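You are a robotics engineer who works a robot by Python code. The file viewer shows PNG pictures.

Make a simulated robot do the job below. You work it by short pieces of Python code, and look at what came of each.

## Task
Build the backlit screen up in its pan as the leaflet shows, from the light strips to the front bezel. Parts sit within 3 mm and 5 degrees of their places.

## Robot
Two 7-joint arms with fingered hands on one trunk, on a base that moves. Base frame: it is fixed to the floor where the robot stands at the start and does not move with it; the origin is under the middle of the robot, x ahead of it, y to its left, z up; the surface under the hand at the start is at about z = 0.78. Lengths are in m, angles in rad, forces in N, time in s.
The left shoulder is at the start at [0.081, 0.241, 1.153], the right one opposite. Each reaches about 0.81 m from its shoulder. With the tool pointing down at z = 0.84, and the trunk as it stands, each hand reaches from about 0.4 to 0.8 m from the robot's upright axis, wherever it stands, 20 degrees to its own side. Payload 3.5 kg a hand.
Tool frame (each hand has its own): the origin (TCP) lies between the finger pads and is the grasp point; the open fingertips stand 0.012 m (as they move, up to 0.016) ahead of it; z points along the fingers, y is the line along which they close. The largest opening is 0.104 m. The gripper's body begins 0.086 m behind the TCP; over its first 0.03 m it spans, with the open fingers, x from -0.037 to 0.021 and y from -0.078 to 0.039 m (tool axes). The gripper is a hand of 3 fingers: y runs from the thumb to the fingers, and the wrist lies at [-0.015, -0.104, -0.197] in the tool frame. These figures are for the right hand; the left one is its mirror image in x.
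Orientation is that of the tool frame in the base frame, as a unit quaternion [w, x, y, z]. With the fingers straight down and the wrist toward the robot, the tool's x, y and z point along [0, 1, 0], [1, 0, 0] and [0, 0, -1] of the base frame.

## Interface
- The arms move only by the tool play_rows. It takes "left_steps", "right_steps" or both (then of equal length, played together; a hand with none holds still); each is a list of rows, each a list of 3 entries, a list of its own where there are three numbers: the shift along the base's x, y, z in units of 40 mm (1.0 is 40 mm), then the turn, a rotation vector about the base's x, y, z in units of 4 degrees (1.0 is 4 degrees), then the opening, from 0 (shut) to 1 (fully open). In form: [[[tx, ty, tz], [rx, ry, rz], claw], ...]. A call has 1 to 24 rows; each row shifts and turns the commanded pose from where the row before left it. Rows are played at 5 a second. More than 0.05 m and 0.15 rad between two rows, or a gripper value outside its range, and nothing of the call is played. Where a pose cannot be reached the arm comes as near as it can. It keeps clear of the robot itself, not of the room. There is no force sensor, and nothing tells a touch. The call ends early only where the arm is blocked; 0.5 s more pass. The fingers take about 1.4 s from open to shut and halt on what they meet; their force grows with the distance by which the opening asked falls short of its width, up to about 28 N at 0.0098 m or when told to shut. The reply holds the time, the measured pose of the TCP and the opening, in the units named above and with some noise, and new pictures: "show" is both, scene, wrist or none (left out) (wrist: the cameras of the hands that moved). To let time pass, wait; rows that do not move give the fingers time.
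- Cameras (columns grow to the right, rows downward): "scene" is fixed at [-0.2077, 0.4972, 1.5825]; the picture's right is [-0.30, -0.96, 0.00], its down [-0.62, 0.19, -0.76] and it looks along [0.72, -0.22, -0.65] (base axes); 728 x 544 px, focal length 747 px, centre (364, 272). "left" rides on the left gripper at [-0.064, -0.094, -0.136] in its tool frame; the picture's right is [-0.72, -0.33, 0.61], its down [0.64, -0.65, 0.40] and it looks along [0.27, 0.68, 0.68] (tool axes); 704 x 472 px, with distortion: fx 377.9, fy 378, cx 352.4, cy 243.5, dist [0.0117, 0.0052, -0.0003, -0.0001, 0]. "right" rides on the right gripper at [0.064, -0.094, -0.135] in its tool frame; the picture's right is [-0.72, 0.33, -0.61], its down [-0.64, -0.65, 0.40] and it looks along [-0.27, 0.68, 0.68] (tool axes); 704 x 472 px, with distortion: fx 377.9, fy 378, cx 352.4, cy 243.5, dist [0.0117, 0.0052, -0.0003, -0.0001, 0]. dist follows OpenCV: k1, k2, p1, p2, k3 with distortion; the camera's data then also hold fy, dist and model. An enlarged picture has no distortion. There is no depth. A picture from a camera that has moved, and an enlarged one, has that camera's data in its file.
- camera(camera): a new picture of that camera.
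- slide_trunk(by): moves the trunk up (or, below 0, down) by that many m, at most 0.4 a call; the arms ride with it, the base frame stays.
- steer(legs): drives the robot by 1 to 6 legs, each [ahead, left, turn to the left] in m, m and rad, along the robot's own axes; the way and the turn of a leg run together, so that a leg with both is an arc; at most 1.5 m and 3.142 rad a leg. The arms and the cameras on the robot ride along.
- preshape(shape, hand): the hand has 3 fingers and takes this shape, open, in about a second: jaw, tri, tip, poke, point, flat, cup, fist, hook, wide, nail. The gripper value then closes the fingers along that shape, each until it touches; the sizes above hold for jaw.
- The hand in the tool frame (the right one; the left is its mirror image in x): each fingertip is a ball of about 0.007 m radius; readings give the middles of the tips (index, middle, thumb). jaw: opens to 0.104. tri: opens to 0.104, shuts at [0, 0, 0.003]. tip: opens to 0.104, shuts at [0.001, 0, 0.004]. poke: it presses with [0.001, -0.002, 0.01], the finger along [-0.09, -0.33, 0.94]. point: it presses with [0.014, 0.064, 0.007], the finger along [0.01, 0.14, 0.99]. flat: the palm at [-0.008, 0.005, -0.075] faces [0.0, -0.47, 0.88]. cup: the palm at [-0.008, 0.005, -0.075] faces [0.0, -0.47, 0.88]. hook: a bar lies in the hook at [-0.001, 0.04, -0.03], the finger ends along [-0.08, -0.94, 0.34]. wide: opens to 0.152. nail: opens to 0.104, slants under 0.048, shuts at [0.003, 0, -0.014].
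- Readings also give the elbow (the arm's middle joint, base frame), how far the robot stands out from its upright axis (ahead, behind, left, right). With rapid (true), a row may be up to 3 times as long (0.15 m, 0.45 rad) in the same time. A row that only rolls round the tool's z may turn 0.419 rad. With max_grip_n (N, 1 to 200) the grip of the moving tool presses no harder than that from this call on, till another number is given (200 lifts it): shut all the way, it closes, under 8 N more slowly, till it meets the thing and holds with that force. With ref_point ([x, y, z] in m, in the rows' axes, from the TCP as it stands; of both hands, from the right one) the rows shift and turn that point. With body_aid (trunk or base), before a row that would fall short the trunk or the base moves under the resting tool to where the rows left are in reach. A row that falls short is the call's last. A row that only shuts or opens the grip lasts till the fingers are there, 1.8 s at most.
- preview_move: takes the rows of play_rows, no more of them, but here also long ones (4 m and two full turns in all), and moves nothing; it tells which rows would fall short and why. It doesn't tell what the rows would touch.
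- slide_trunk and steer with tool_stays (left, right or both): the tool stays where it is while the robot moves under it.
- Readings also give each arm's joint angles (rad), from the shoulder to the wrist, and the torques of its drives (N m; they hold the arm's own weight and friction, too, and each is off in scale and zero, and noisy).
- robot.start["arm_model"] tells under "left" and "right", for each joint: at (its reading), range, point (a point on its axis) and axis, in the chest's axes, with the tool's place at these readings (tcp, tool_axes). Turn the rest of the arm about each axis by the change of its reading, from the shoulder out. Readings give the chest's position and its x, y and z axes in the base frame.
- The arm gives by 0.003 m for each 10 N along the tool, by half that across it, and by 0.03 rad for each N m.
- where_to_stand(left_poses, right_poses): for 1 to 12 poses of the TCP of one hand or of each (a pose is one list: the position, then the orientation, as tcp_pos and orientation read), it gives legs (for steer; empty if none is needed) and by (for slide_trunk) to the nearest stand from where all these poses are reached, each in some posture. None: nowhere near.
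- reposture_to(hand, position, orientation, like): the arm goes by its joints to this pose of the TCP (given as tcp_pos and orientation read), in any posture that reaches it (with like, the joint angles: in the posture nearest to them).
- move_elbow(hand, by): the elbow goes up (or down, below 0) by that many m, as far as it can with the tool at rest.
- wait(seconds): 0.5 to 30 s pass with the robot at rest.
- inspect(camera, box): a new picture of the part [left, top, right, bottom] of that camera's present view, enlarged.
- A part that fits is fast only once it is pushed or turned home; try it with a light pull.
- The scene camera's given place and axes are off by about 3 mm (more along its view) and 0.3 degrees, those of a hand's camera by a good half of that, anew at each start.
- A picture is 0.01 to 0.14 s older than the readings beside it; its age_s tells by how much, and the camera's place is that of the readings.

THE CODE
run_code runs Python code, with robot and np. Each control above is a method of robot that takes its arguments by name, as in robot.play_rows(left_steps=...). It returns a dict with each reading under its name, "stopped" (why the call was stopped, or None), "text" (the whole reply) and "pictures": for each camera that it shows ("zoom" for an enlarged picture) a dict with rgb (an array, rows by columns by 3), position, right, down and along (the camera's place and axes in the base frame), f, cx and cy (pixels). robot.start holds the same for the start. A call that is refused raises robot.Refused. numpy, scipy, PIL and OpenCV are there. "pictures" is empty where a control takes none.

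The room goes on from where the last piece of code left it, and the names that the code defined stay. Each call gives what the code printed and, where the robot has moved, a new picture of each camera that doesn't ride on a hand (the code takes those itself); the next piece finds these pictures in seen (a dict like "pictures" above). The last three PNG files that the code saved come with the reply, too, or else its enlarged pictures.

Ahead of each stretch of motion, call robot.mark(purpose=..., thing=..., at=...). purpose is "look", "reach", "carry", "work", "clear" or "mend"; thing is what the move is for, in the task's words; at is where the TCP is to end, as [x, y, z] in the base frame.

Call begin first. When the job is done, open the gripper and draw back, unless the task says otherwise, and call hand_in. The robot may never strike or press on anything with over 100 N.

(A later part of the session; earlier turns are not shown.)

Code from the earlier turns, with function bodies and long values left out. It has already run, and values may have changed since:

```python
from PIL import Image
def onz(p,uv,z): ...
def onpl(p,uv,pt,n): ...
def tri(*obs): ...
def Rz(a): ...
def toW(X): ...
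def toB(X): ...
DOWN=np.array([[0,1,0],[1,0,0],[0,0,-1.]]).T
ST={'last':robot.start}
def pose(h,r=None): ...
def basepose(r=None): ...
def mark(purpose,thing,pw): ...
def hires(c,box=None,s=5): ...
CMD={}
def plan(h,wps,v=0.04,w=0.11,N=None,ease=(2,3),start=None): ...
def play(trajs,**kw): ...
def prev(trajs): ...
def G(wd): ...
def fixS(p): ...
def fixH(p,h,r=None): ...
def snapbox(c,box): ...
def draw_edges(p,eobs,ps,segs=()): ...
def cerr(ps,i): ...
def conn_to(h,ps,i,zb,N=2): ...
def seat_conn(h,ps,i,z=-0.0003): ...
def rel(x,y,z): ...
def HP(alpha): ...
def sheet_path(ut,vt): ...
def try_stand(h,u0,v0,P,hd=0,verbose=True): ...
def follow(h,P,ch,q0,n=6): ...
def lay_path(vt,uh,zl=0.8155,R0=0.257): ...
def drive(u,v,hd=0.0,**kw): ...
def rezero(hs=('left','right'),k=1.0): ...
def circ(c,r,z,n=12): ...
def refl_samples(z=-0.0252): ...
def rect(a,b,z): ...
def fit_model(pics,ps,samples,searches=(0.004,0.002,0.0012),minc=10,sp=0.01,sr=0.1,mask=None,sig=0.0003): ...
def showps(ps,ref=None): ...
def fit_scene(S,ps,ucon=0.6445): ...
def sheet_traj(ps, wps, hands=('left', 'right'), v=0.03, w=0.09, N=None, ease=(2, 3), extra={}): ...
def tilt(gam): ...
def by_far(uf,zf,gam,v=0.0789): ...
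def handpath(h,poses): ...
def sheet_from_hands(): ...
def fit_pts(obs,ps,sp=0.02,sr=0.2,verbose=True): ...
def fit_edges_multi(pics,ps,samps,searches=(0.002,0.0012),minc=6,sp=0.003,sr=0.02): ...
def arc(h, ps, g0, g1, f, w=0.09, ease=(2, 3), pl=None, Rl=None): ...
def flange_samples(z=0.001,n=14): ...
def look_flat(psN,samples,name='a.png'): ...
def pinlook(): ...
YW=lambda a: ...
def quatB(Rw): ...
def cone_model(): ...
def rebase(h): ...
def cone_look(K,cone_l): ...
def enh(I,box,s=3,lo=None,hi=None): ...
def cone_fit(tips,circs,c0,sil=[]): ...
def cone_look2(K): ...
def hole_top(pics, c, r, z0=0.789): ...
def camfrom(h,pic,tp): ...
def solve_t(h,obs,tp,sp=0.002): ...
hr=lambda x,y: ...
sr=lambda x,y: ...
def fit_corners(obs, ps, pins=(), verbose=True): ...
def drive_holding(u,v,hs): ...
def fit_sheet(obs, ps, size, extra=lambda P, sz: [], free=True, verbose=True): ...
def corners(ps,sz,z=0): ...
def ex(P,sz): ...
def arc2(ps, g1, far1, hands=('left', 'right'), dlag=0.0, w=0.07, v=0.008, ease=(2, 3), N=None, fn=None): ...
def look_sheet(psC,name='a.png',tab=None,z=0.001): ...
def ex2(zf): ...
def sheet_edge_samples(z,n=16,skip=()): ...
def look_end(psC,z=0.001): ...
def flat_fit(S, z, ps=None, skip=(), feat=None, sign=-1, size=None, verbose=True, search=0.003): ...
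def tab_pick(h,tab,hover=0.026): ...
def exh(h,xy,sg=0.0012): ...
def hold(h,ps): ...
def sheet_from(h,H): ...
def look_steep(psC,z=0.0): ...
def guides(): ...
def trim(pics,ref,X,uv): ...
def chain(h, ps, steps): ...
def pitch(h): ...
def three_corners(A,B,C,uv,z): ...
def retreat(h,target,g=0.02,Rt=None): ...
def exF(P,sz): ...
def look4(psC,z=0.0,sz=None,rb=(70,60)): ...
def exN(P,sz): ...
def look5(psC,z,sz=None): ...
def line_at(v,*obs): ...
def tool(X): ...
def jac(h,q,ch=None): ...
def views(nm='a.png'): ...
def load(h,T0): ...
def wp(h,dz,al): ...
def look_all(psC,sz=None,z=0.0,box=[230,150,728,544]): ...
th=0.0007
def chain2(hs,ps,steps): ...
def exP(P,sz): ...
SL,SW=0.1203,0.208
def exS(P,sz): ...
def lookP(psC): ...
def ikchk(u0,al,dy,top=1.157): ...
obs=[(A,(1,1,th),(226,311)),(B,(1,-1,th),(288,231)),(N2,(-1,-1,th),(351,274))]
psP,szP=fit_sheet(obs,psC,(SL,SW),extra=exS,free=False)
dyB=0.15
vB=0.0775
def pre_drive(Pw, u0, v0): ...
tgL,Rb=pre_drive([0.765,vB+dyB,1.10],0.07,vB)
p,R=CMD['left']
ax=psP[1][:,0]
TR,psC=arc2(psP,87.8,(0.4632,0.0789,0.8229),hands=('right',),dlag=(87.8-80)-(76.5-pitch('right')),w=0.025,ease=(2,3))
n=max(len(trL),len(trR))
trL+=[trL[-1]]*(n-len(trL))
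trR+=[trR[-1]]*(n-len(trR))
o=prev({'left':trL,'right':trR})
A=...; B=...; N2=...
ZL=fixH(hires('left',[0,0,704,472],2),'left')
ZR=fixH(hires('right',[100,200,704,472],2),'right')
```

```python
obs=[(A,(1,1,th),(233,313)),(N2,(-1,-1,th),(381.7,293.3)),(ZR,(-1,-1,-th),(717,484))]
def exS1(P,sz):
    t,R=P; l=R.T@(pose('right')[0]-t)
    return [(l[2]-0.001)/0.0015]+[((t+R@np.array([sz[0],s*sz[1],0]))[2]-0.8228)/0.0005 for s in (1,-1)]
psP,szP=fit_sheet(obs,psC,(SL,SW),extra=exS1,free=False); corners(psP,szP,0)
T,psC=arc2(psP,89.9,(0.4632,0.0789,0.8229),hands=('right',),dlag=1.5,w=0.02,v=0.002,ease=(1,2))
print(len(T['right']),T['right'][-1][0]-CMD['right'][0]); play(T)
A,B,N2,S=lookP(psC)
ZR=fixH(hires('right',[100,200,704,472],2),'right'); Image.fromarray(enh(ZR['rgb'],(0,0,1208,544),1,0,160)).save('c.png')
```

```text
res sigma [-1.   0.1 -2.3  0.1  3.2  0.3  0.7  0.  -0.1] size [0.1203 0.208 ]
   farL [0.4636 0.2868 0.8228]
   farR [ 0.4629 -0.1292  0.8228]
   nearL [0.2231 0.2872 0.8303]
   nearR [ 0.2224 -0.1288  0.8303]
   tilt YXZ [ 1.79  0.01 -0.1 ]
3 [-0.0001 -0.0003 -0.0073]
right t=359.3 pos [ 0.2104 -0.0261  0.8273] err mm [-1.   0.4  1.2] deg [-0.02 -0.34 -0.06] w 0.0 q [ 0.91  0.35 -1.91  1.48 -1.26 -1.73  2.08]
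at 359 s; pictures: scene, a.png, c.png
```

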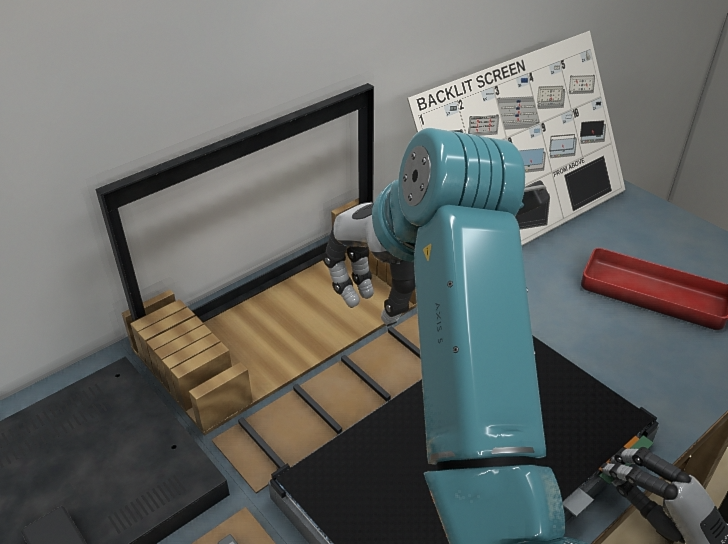

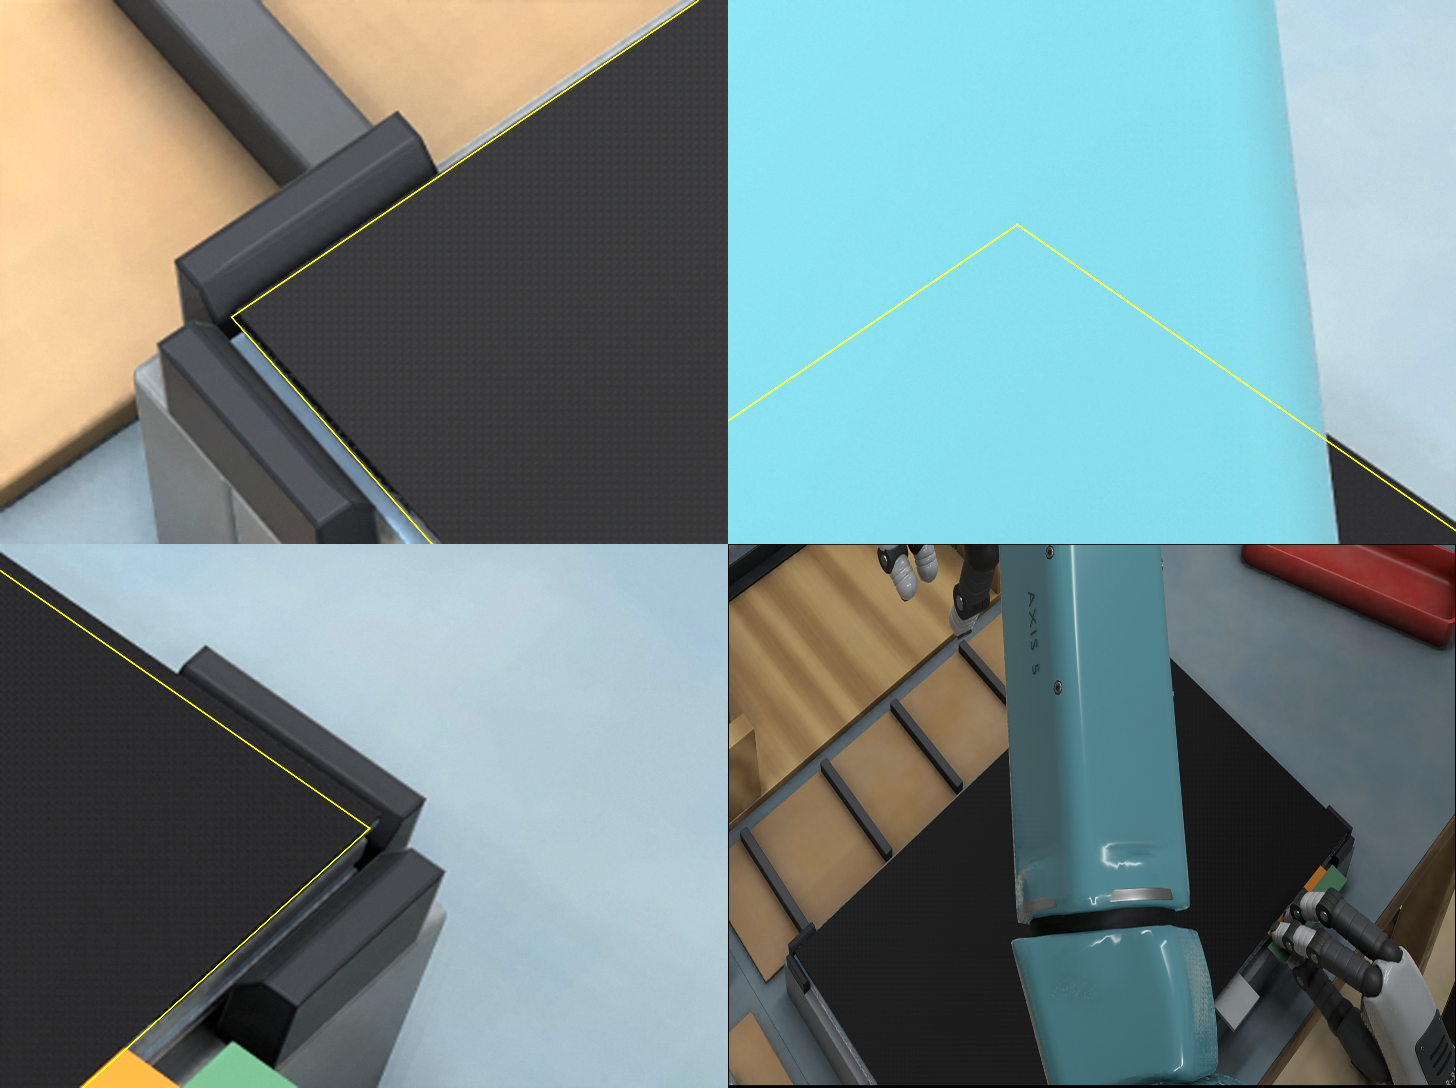

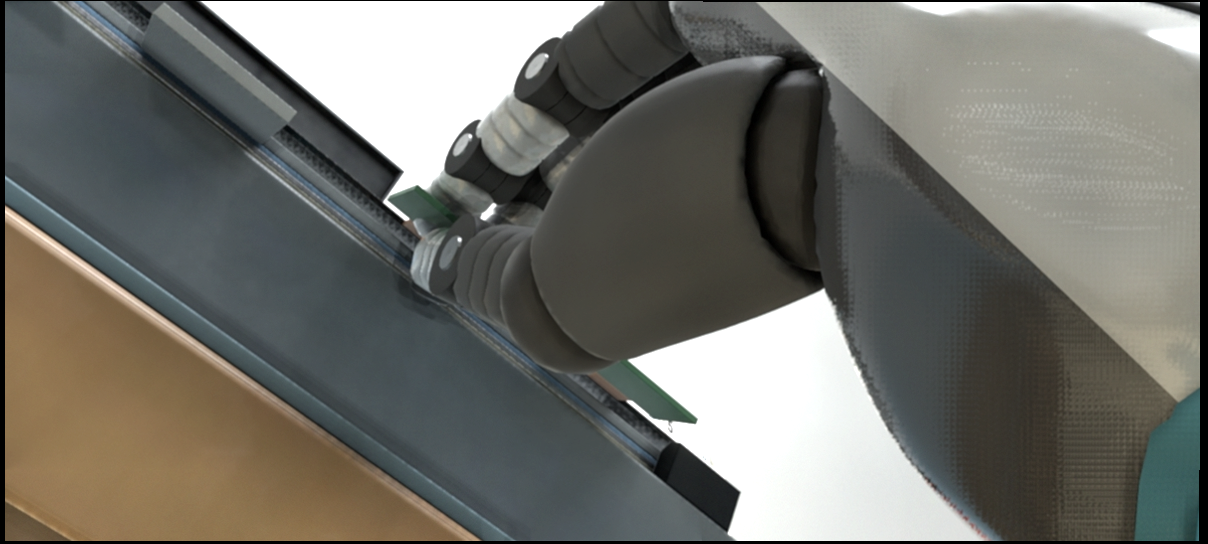

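```python
p,R=CMD['right']
mark('clear','LCD panel',p+[-0.008,0,0])
play({'right':[(p+[-0.0008,0,0],R,G(0.003)),(p+[-0.004,0,0],R,G(0.008)),(p+[-0.008,0,0],R,G(0.013))]})
psE=(np.array([0.343,0.0789,0.8229]),np.eye(3))
A,B,N2,S=lookP(psE)
ZR=fixH(hires('right',[100,200,704,472],2),'right'); Image.fromarray(enh(ZR['rgb'],(0,0,1208,544),1,0,160)).save('c.png')
Image.fromarray(enh(N2['rgb'],(200,150,560,420),3,10,110)).save('b.png')
```

```text
right t=361.0 pos [ 0.2036 -0.0268  0.8256] err mm [ 0.2 -0.3 -0.5] deg [-0.02 -0.34 -0.06] w 0.0125 q [ 0.89  0.35 -1.92  1.49 -1.28 -1.74  2.07]
at 361 s; pictures: scene, a.png, c.png, b.png
```

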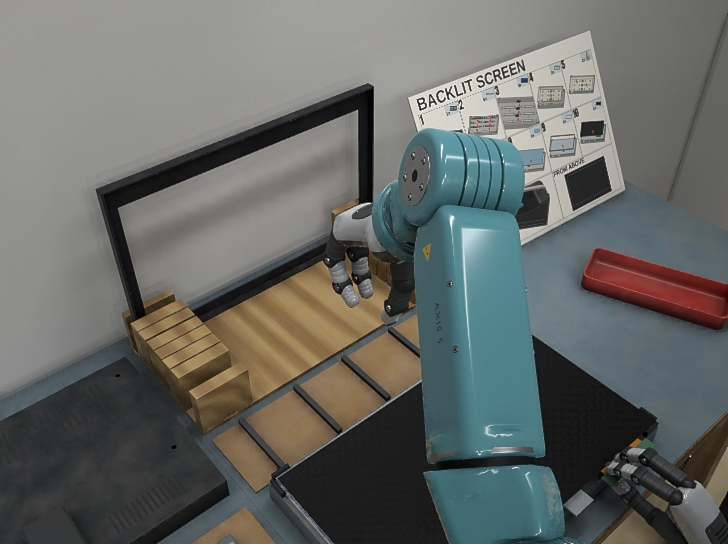

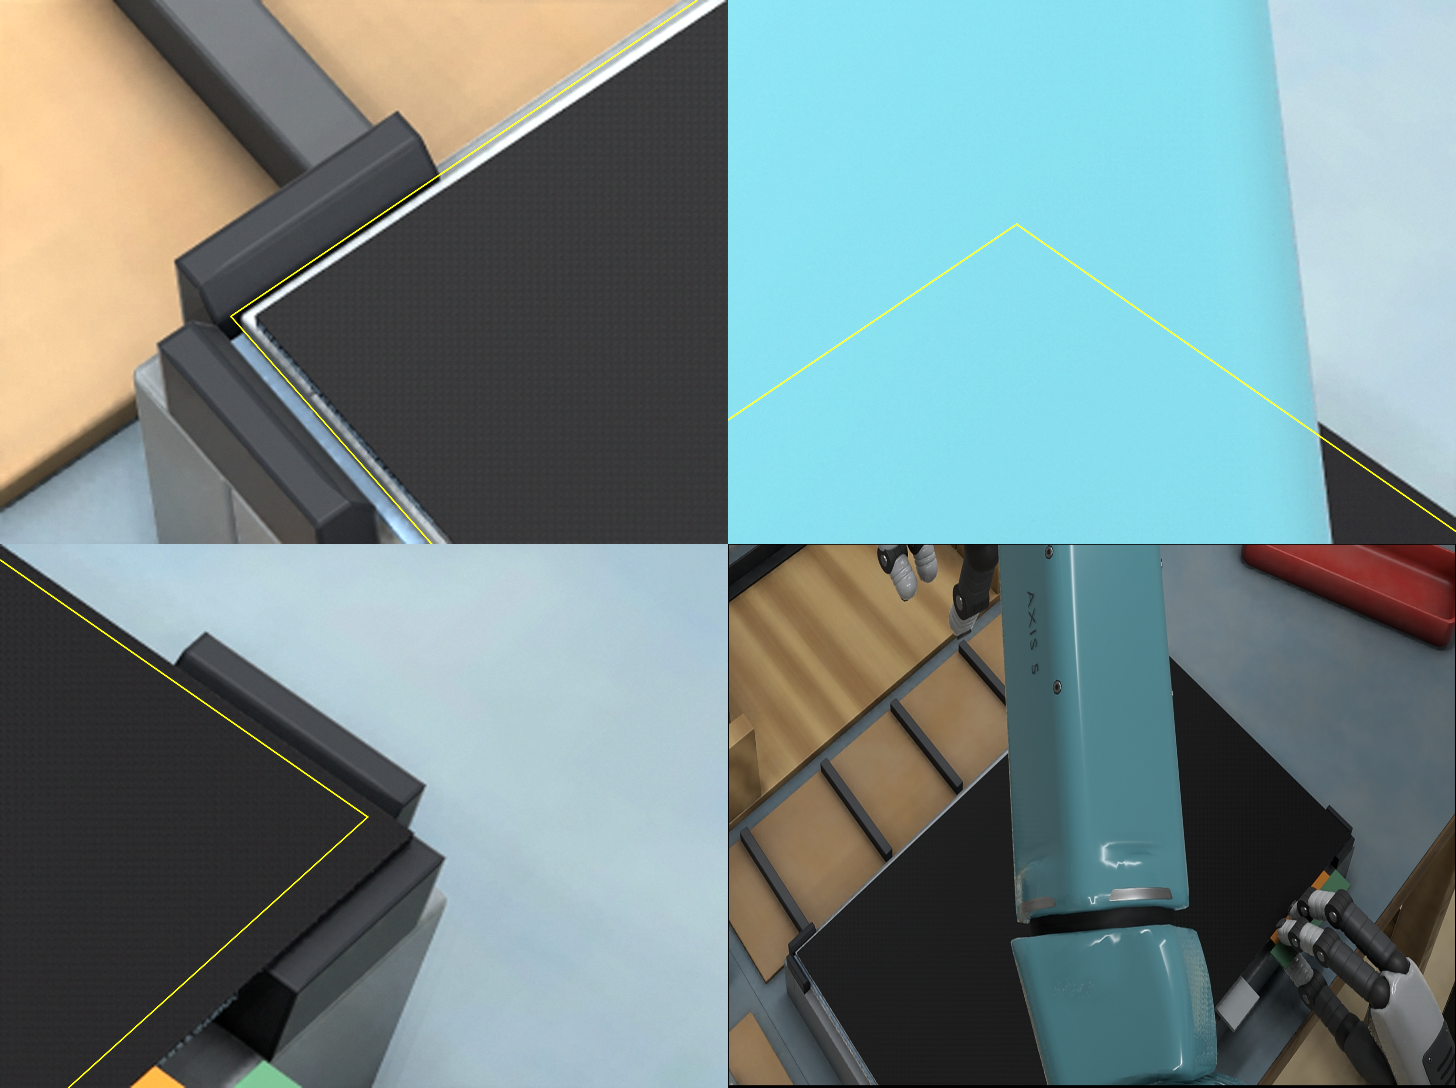

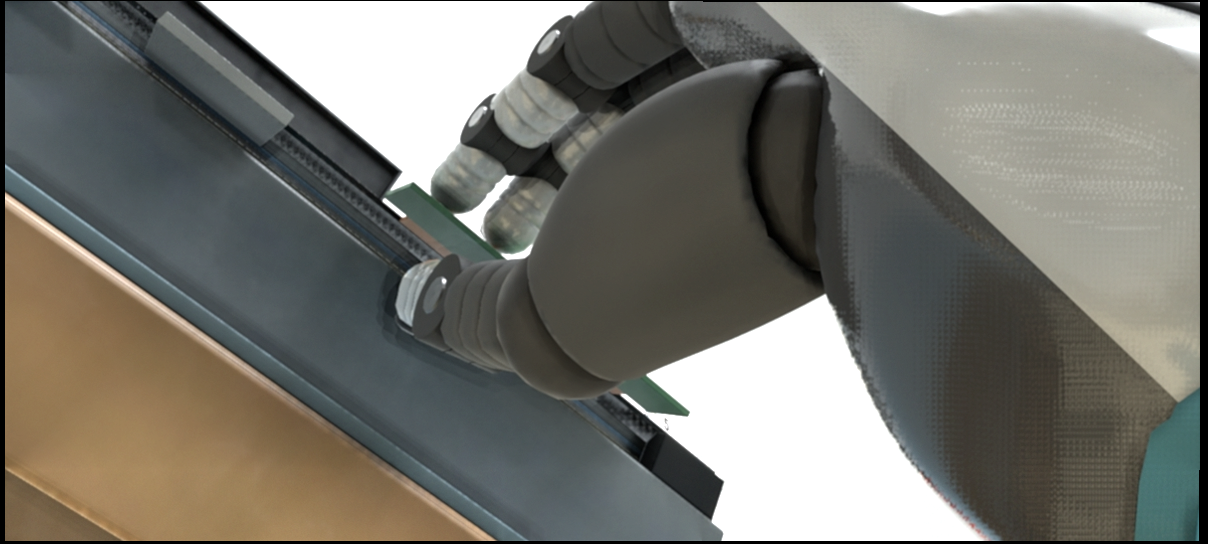

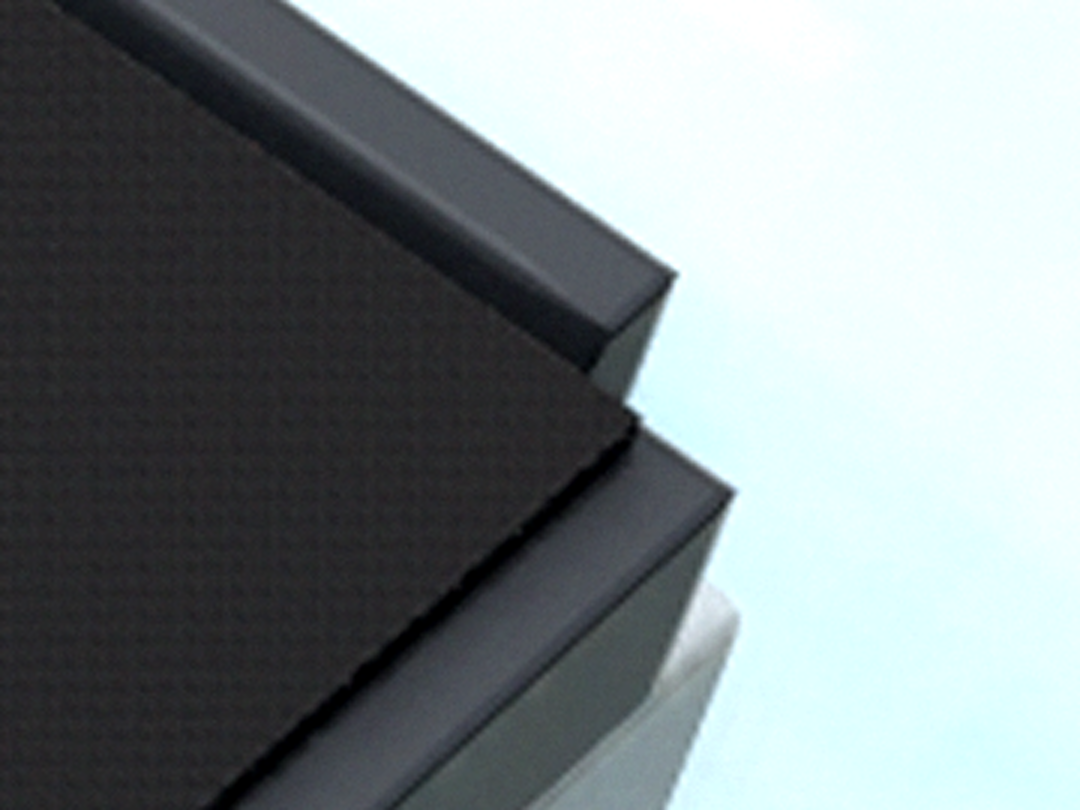

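```python
fl=toW(onz(A,(255,317),0.8236)); print('farL',fl)
for z in (0.8255,0.8265,0.8275): 
    nr=toW(onz(N2,(413,289),z)); print('nearR',nr,np.linalg.norm((fl-nr)[:2]),'want',np.hypot(2*SL,2*SW))
# the guides' top, from the scene and the right hand's earlier view of the far right guide
Bs=fixS(snapbox('scene',[630,395,670,435])); ZRg=fixH(snapbox('right',[395,385,485,472]),'right')
Image.fromarray(np.hstack([enh(Bs['rgb'],(0,0,728,474),1,0,130),enh(ZRg['rgb'],(0,0,704,474),1,0,130)])).save('a.png')
```

```text
farL [0.4618 0.2853 0.8236]
nearR [ 0.2183 -0.129   0.8255] 0.48060061694369866 want 0.4805667071281572
nearR [ 0.218  -0.1281  0.8265] 0.4799871394774487 want 0.4805667071281572
nearR [ 0.2177 -0.1272  0.8275] 0.47937466098459663 want 0.4805667071281572
at 361 s; pictures: a.png
```

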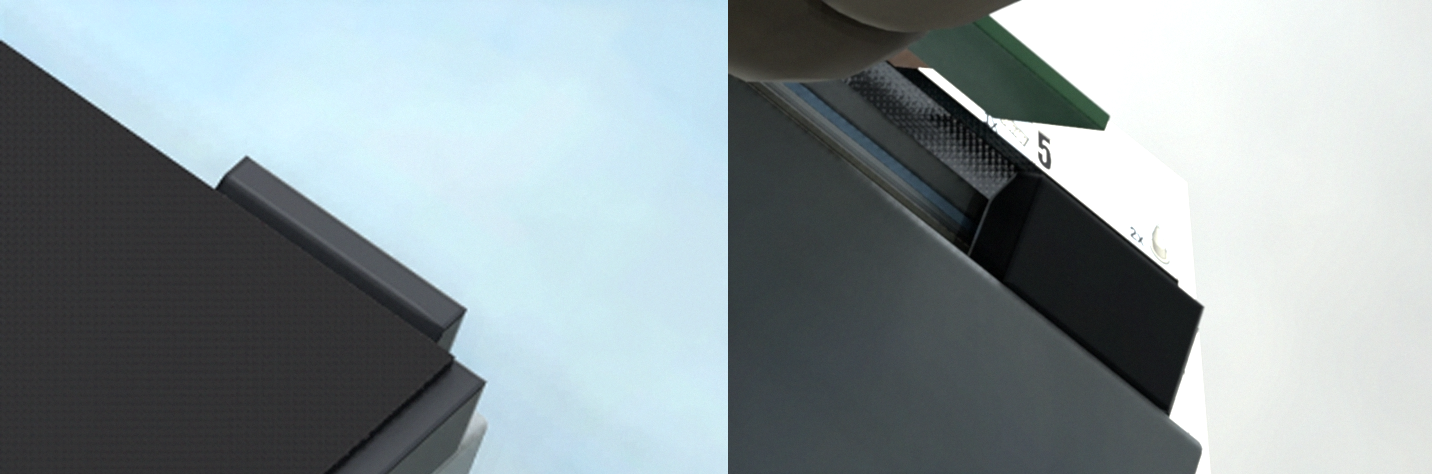

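```python
for n,a,b in (('guide top outer',(487,381),(475,306)),):
    X,r=tri((Bs,a),(ZRg,b)); print(n,np.round(toW(X),4),r)
for n,b in (('top outer end',(475,306)),('bottom outer end',(440,413)),('top outer inner-end',(312,174)),('bottom inner-end',(277,281))): print(n,np.round(toW(onpl(ZRg,b,toB([0.2165,0,0]),toB([1,0,0]))),4))
p,R=CMD['right']; R2=Rz(np.radians(0.45))@R
mark('mend','LCD panel',p+[0.004,0,-0.002])
play({'right':[(p+[0,0,0.0008],R,0.0)]},max_grip_n=200)
play({'right':[(p+[0.0015,0,0.0010],R,0.0),(p+[0.0032,-0.0002,0.0005],R2,0.0),(p+[0.0041,-0.0003,-0.0008],R2,0.0),(p+[0.0041,-0.0003,-0.0018],R2,0.0)]})
A,B,N2,S=lookP(psE)
ZR=fixH(hires('right',[100,200,704,472],2),'right'); Image.fromarray(enh(ZR['rgb'],(0,0,1208,544),1,0,160)).save('c.png')
Image.fromarray(enh(N2['rgb'],(200,150,560,420),3,10,110)).save('b.png')
```

```text
guide top outer [ 0.2154 -0.1304  0.8236] [0.0002 0.0002]
top outer end [ 0.2165 -0.1312  0.8239]
bottom outer end [ 0.2165 -0.1312  0.8134]
top outer inner-end [ 0.2165 -0.1068  0.8238]
bottom inner-end [ 0.2165 -0.1074  0.8135]
right t=362.2 pos [ 0.204  -0.0271  0.8261] err mm [ 0.6 -0.6 -0.8] deg [-0.03 -0.45  0.05] w 0.0001 q [ 0.89  0.35 -1.92  1.49 -1.28 -1.74  2.06]
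right t=363.5 pos [ 0.2058 -0.0267  0.824 ] err mm [-1.7  0.  -0.3] deg [ 0.02 -0.67  0.41] w 0.0001 q [ 0.89  0.35 -1.91  1.47 -1.28 -1.73  2.09]
at 363 s; pictures: scene, a.png, c.png, b.png
```

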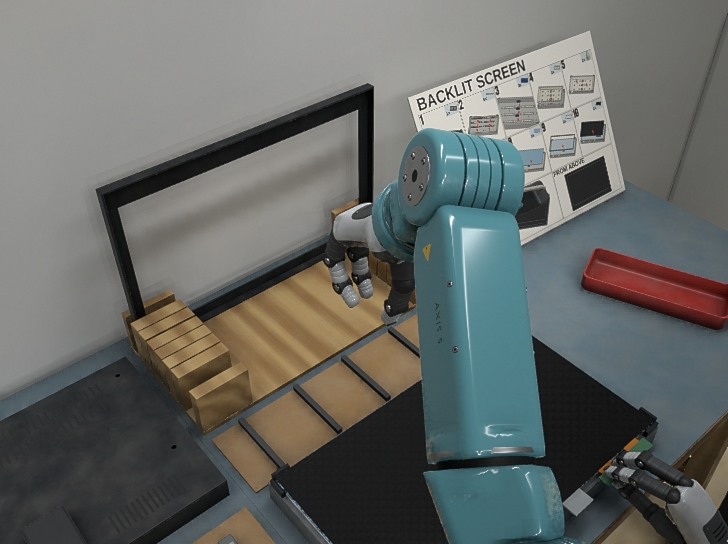

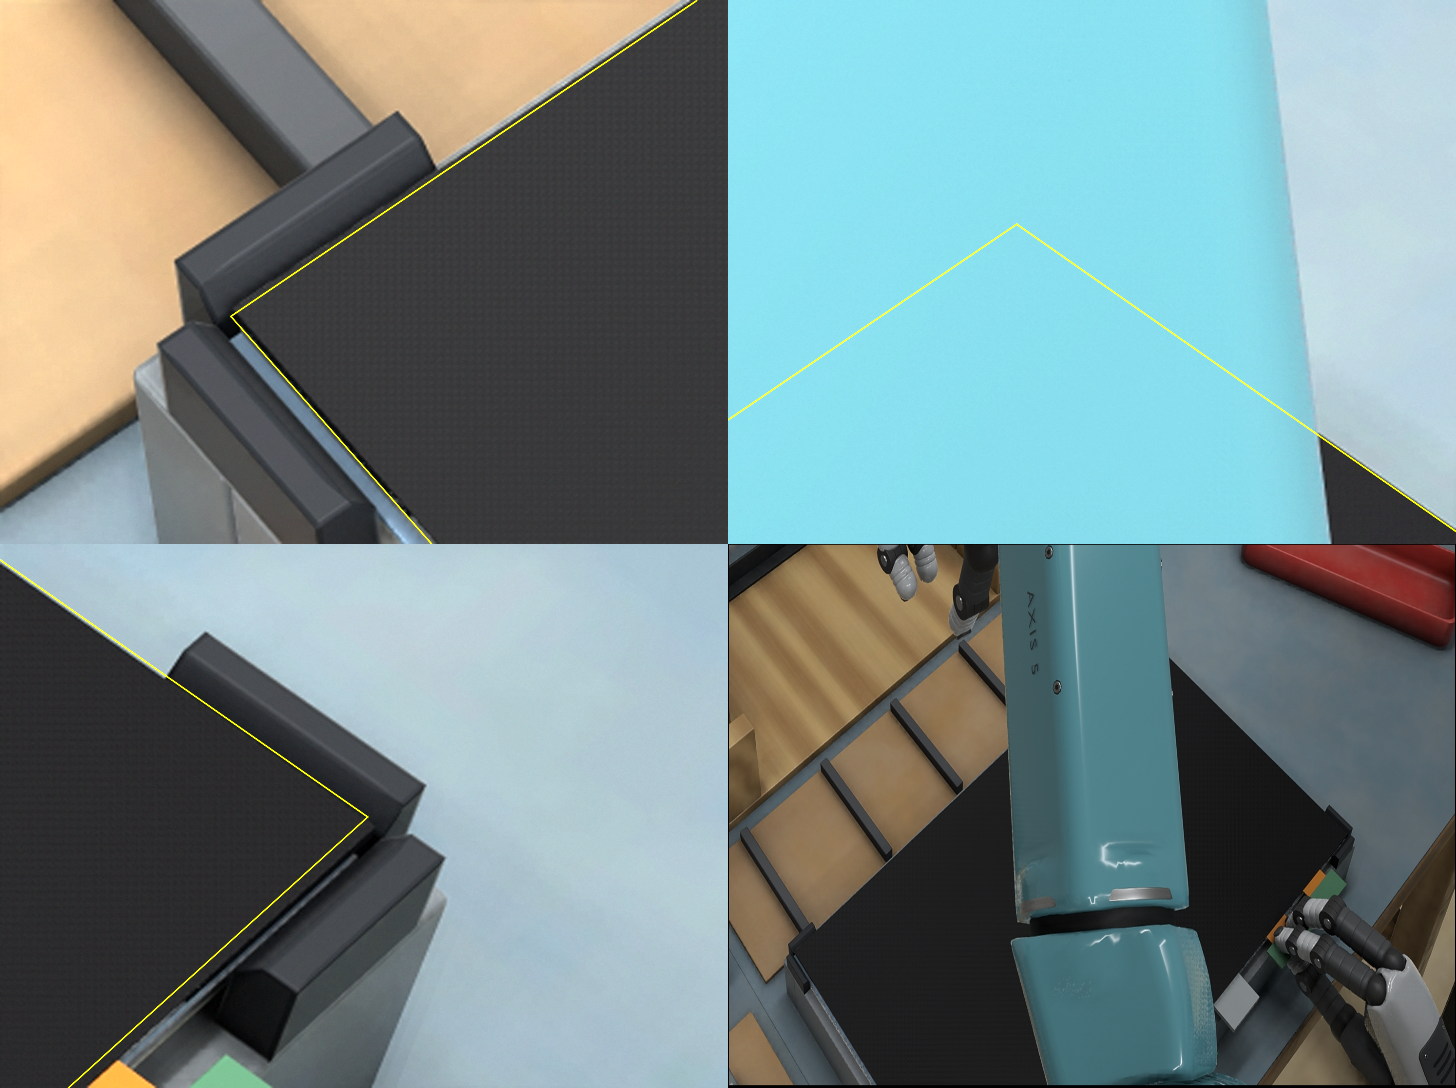

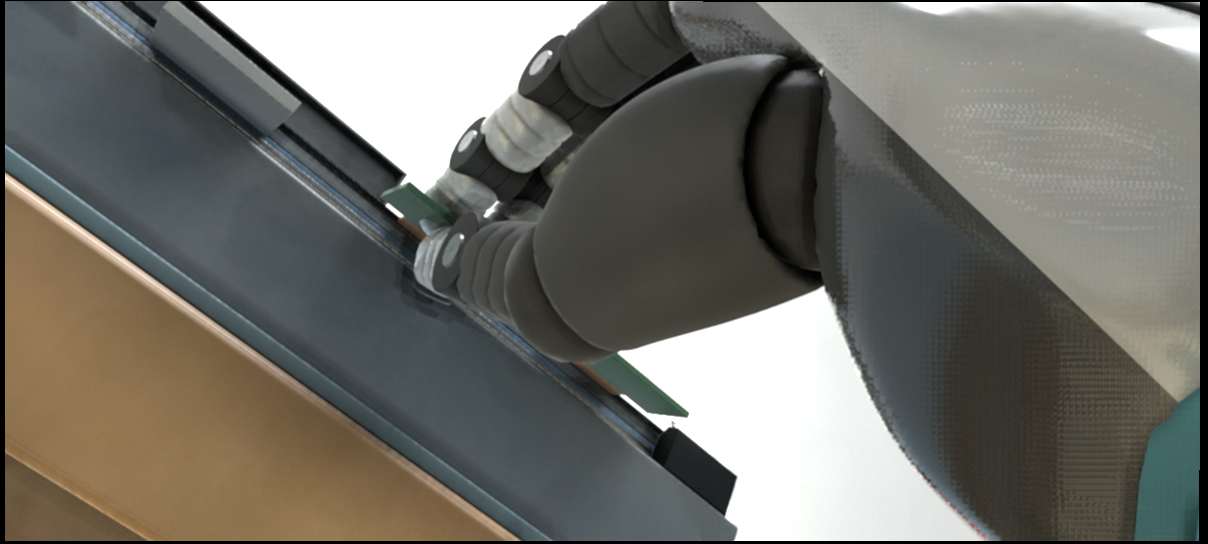

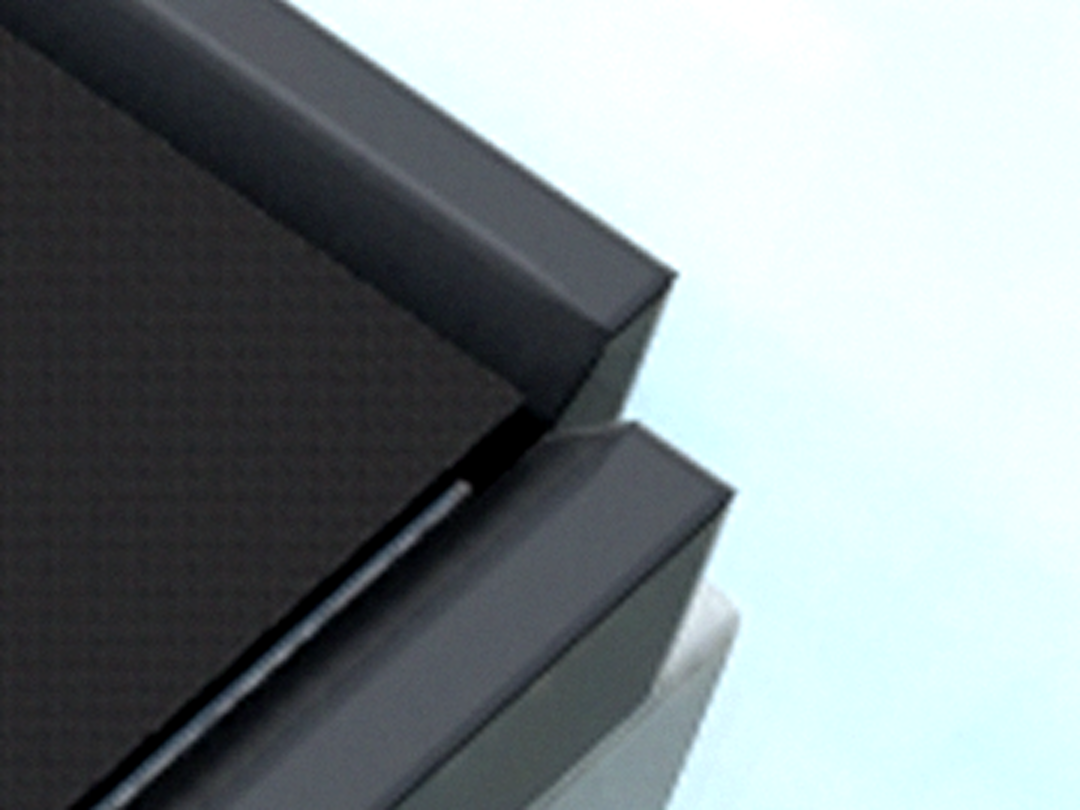

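```python
p,R=CMD['right']
mark('clear','LCD panel',pre_drive([0.765,vB-dyB,1.10],0.07,vB)[0])
play({'right':[(p,R,G(0.013))]})
A,B,N2,S=lookP(psE)
Image.fromarray(enh(N2['rgb'],(200,150,560,420),3,10,110)).save('b.png')
ZR=fixH(hires('right',[100,200,704,472],2),'right'); Image.fromarray(enh(ZR['rgb'],(0,0,1208,544),1,0,160)).save('c.png')
```

```text
right t=364.7 pos [ 0.2059 -0.0268  0.8244] err mm [-1.6 -0.   0.1] deg [-0.01 -0.37  0.14] w 0.0139 q [ 0.9   0.35 -1.91  1.47 -1.28 -1.73  2.08]
at 365 s; pictures: scene, a.png, b.png, c.png
```

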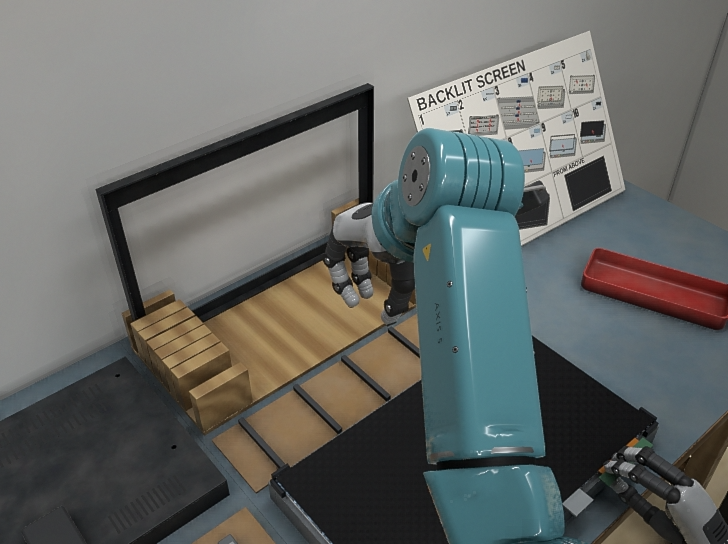

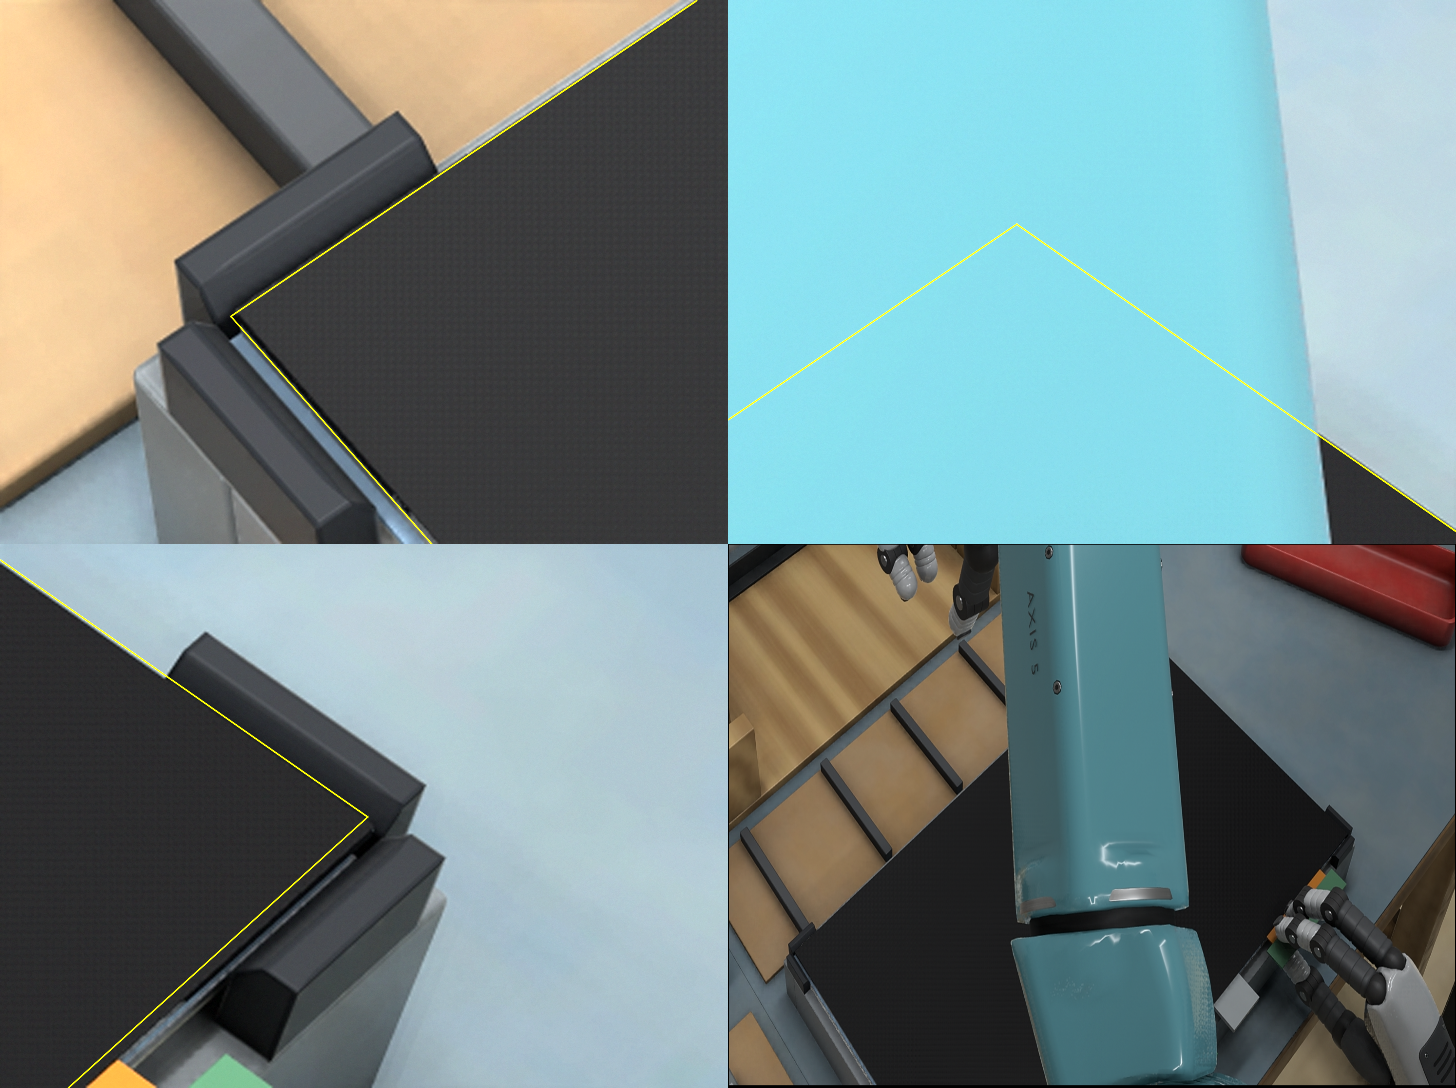

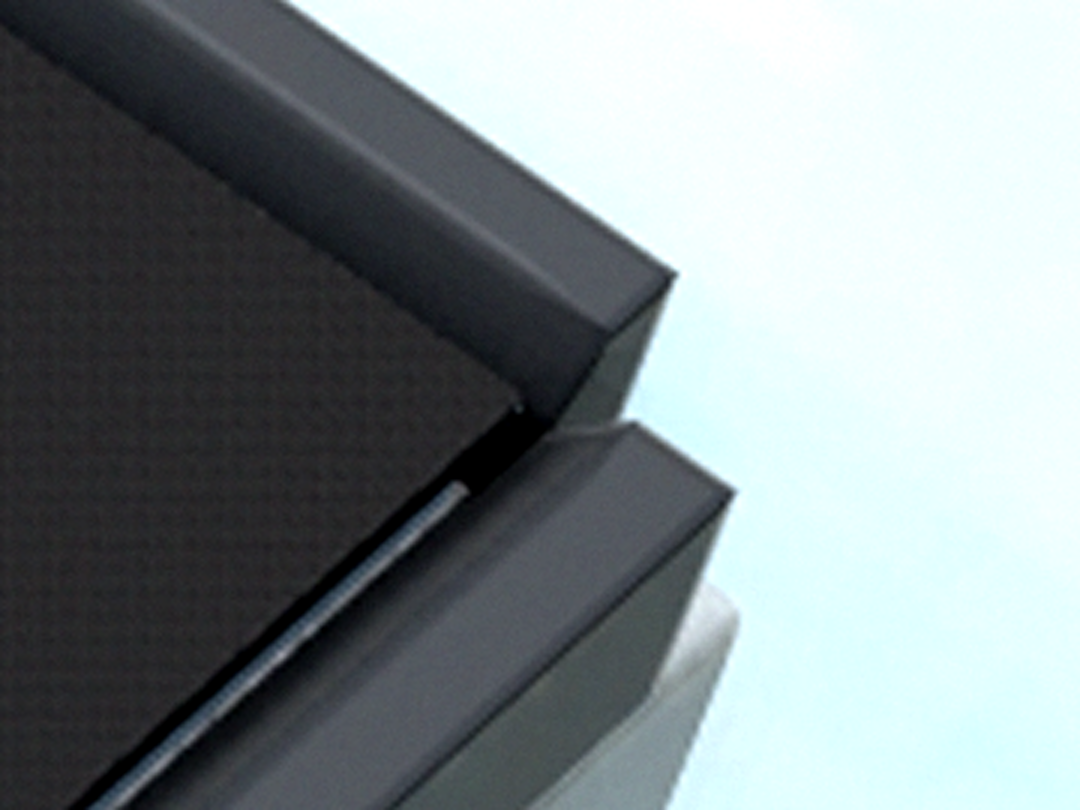

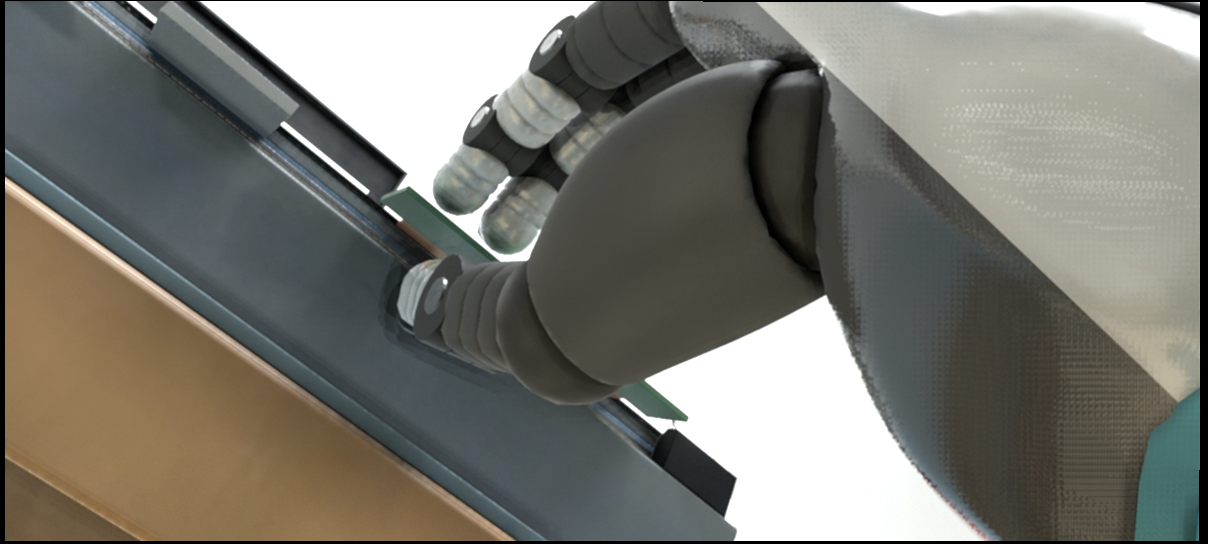

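```python
print('farL',toW(onz(A,(232,314),0.8230)),'nearR',toW(onz(N2,(373,281),0.8230)))
tgR,Rb=pre_drive([0.765,vB-dyB,1.10],0.07,vB)
ok=retreat('right',tgR,g=0.026,Rt=Rb@DOWN)
if ok:
    ZR0=fixH(hires('right',[0,0,704,472],2),'right'); Image.fromarray(enh(draw_edges(ZR0,[],psE,rect(SL,SW,0)),(0,0,1408,944),1,0,200)).save('c.png')
    mark('reach','front bezel',[0.765,vB+dyB,1.10])
    drive(0.07,vB,0.0); rezero()
    ZR=fixH(hires('right',[0,0,704,472],2),'right'); ZL=fixH(hires('left',[0,0,704,472],2),'left')
    Image.fromarray(enh(ZL['rgb'],(0,0,1408,944),1,0,200)).save('a.png'); Image.fromarray(enh(ZR['rgb'],(0,0,1408,944),1,0,200)).save('b.png')
```

```text
farL [0.4637 0.2865 0.823 ] nearR [ 0.222  -0.1292  0.823 ]
every row is in reach
right fingertips at the last pose, as now bent (base frame): [[0.413, 0.064, 1.097], [0.42, 0.049, 1.097], [0.39, 0.049, 1.097]]
15
right t=368.2 pos [ 0.3934 -0.1073  1.1004] err mm [1.5 1.5 0.4] deg [0.19 0.13 0.19] w 0.0271 q [ 1.78  0.3  -1.07  1.02  0.94 -1.49  0.6 ]
base [0.0692 0.0757 0.0095] t 370.8
left [0.7631 0.2307 1.1006] meas-cmd mm [ 0.4 -1.6  0.6] [-0.13 -0.22 -0.19]
right [ 0.7652 -0.0695  1.0995] meas-cmd mm [-0.4 -2.  -0.5] [ 0.16 -0.03 -0.35]
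at 371 s; pictures: scene, c.png, a.png, b.png
```

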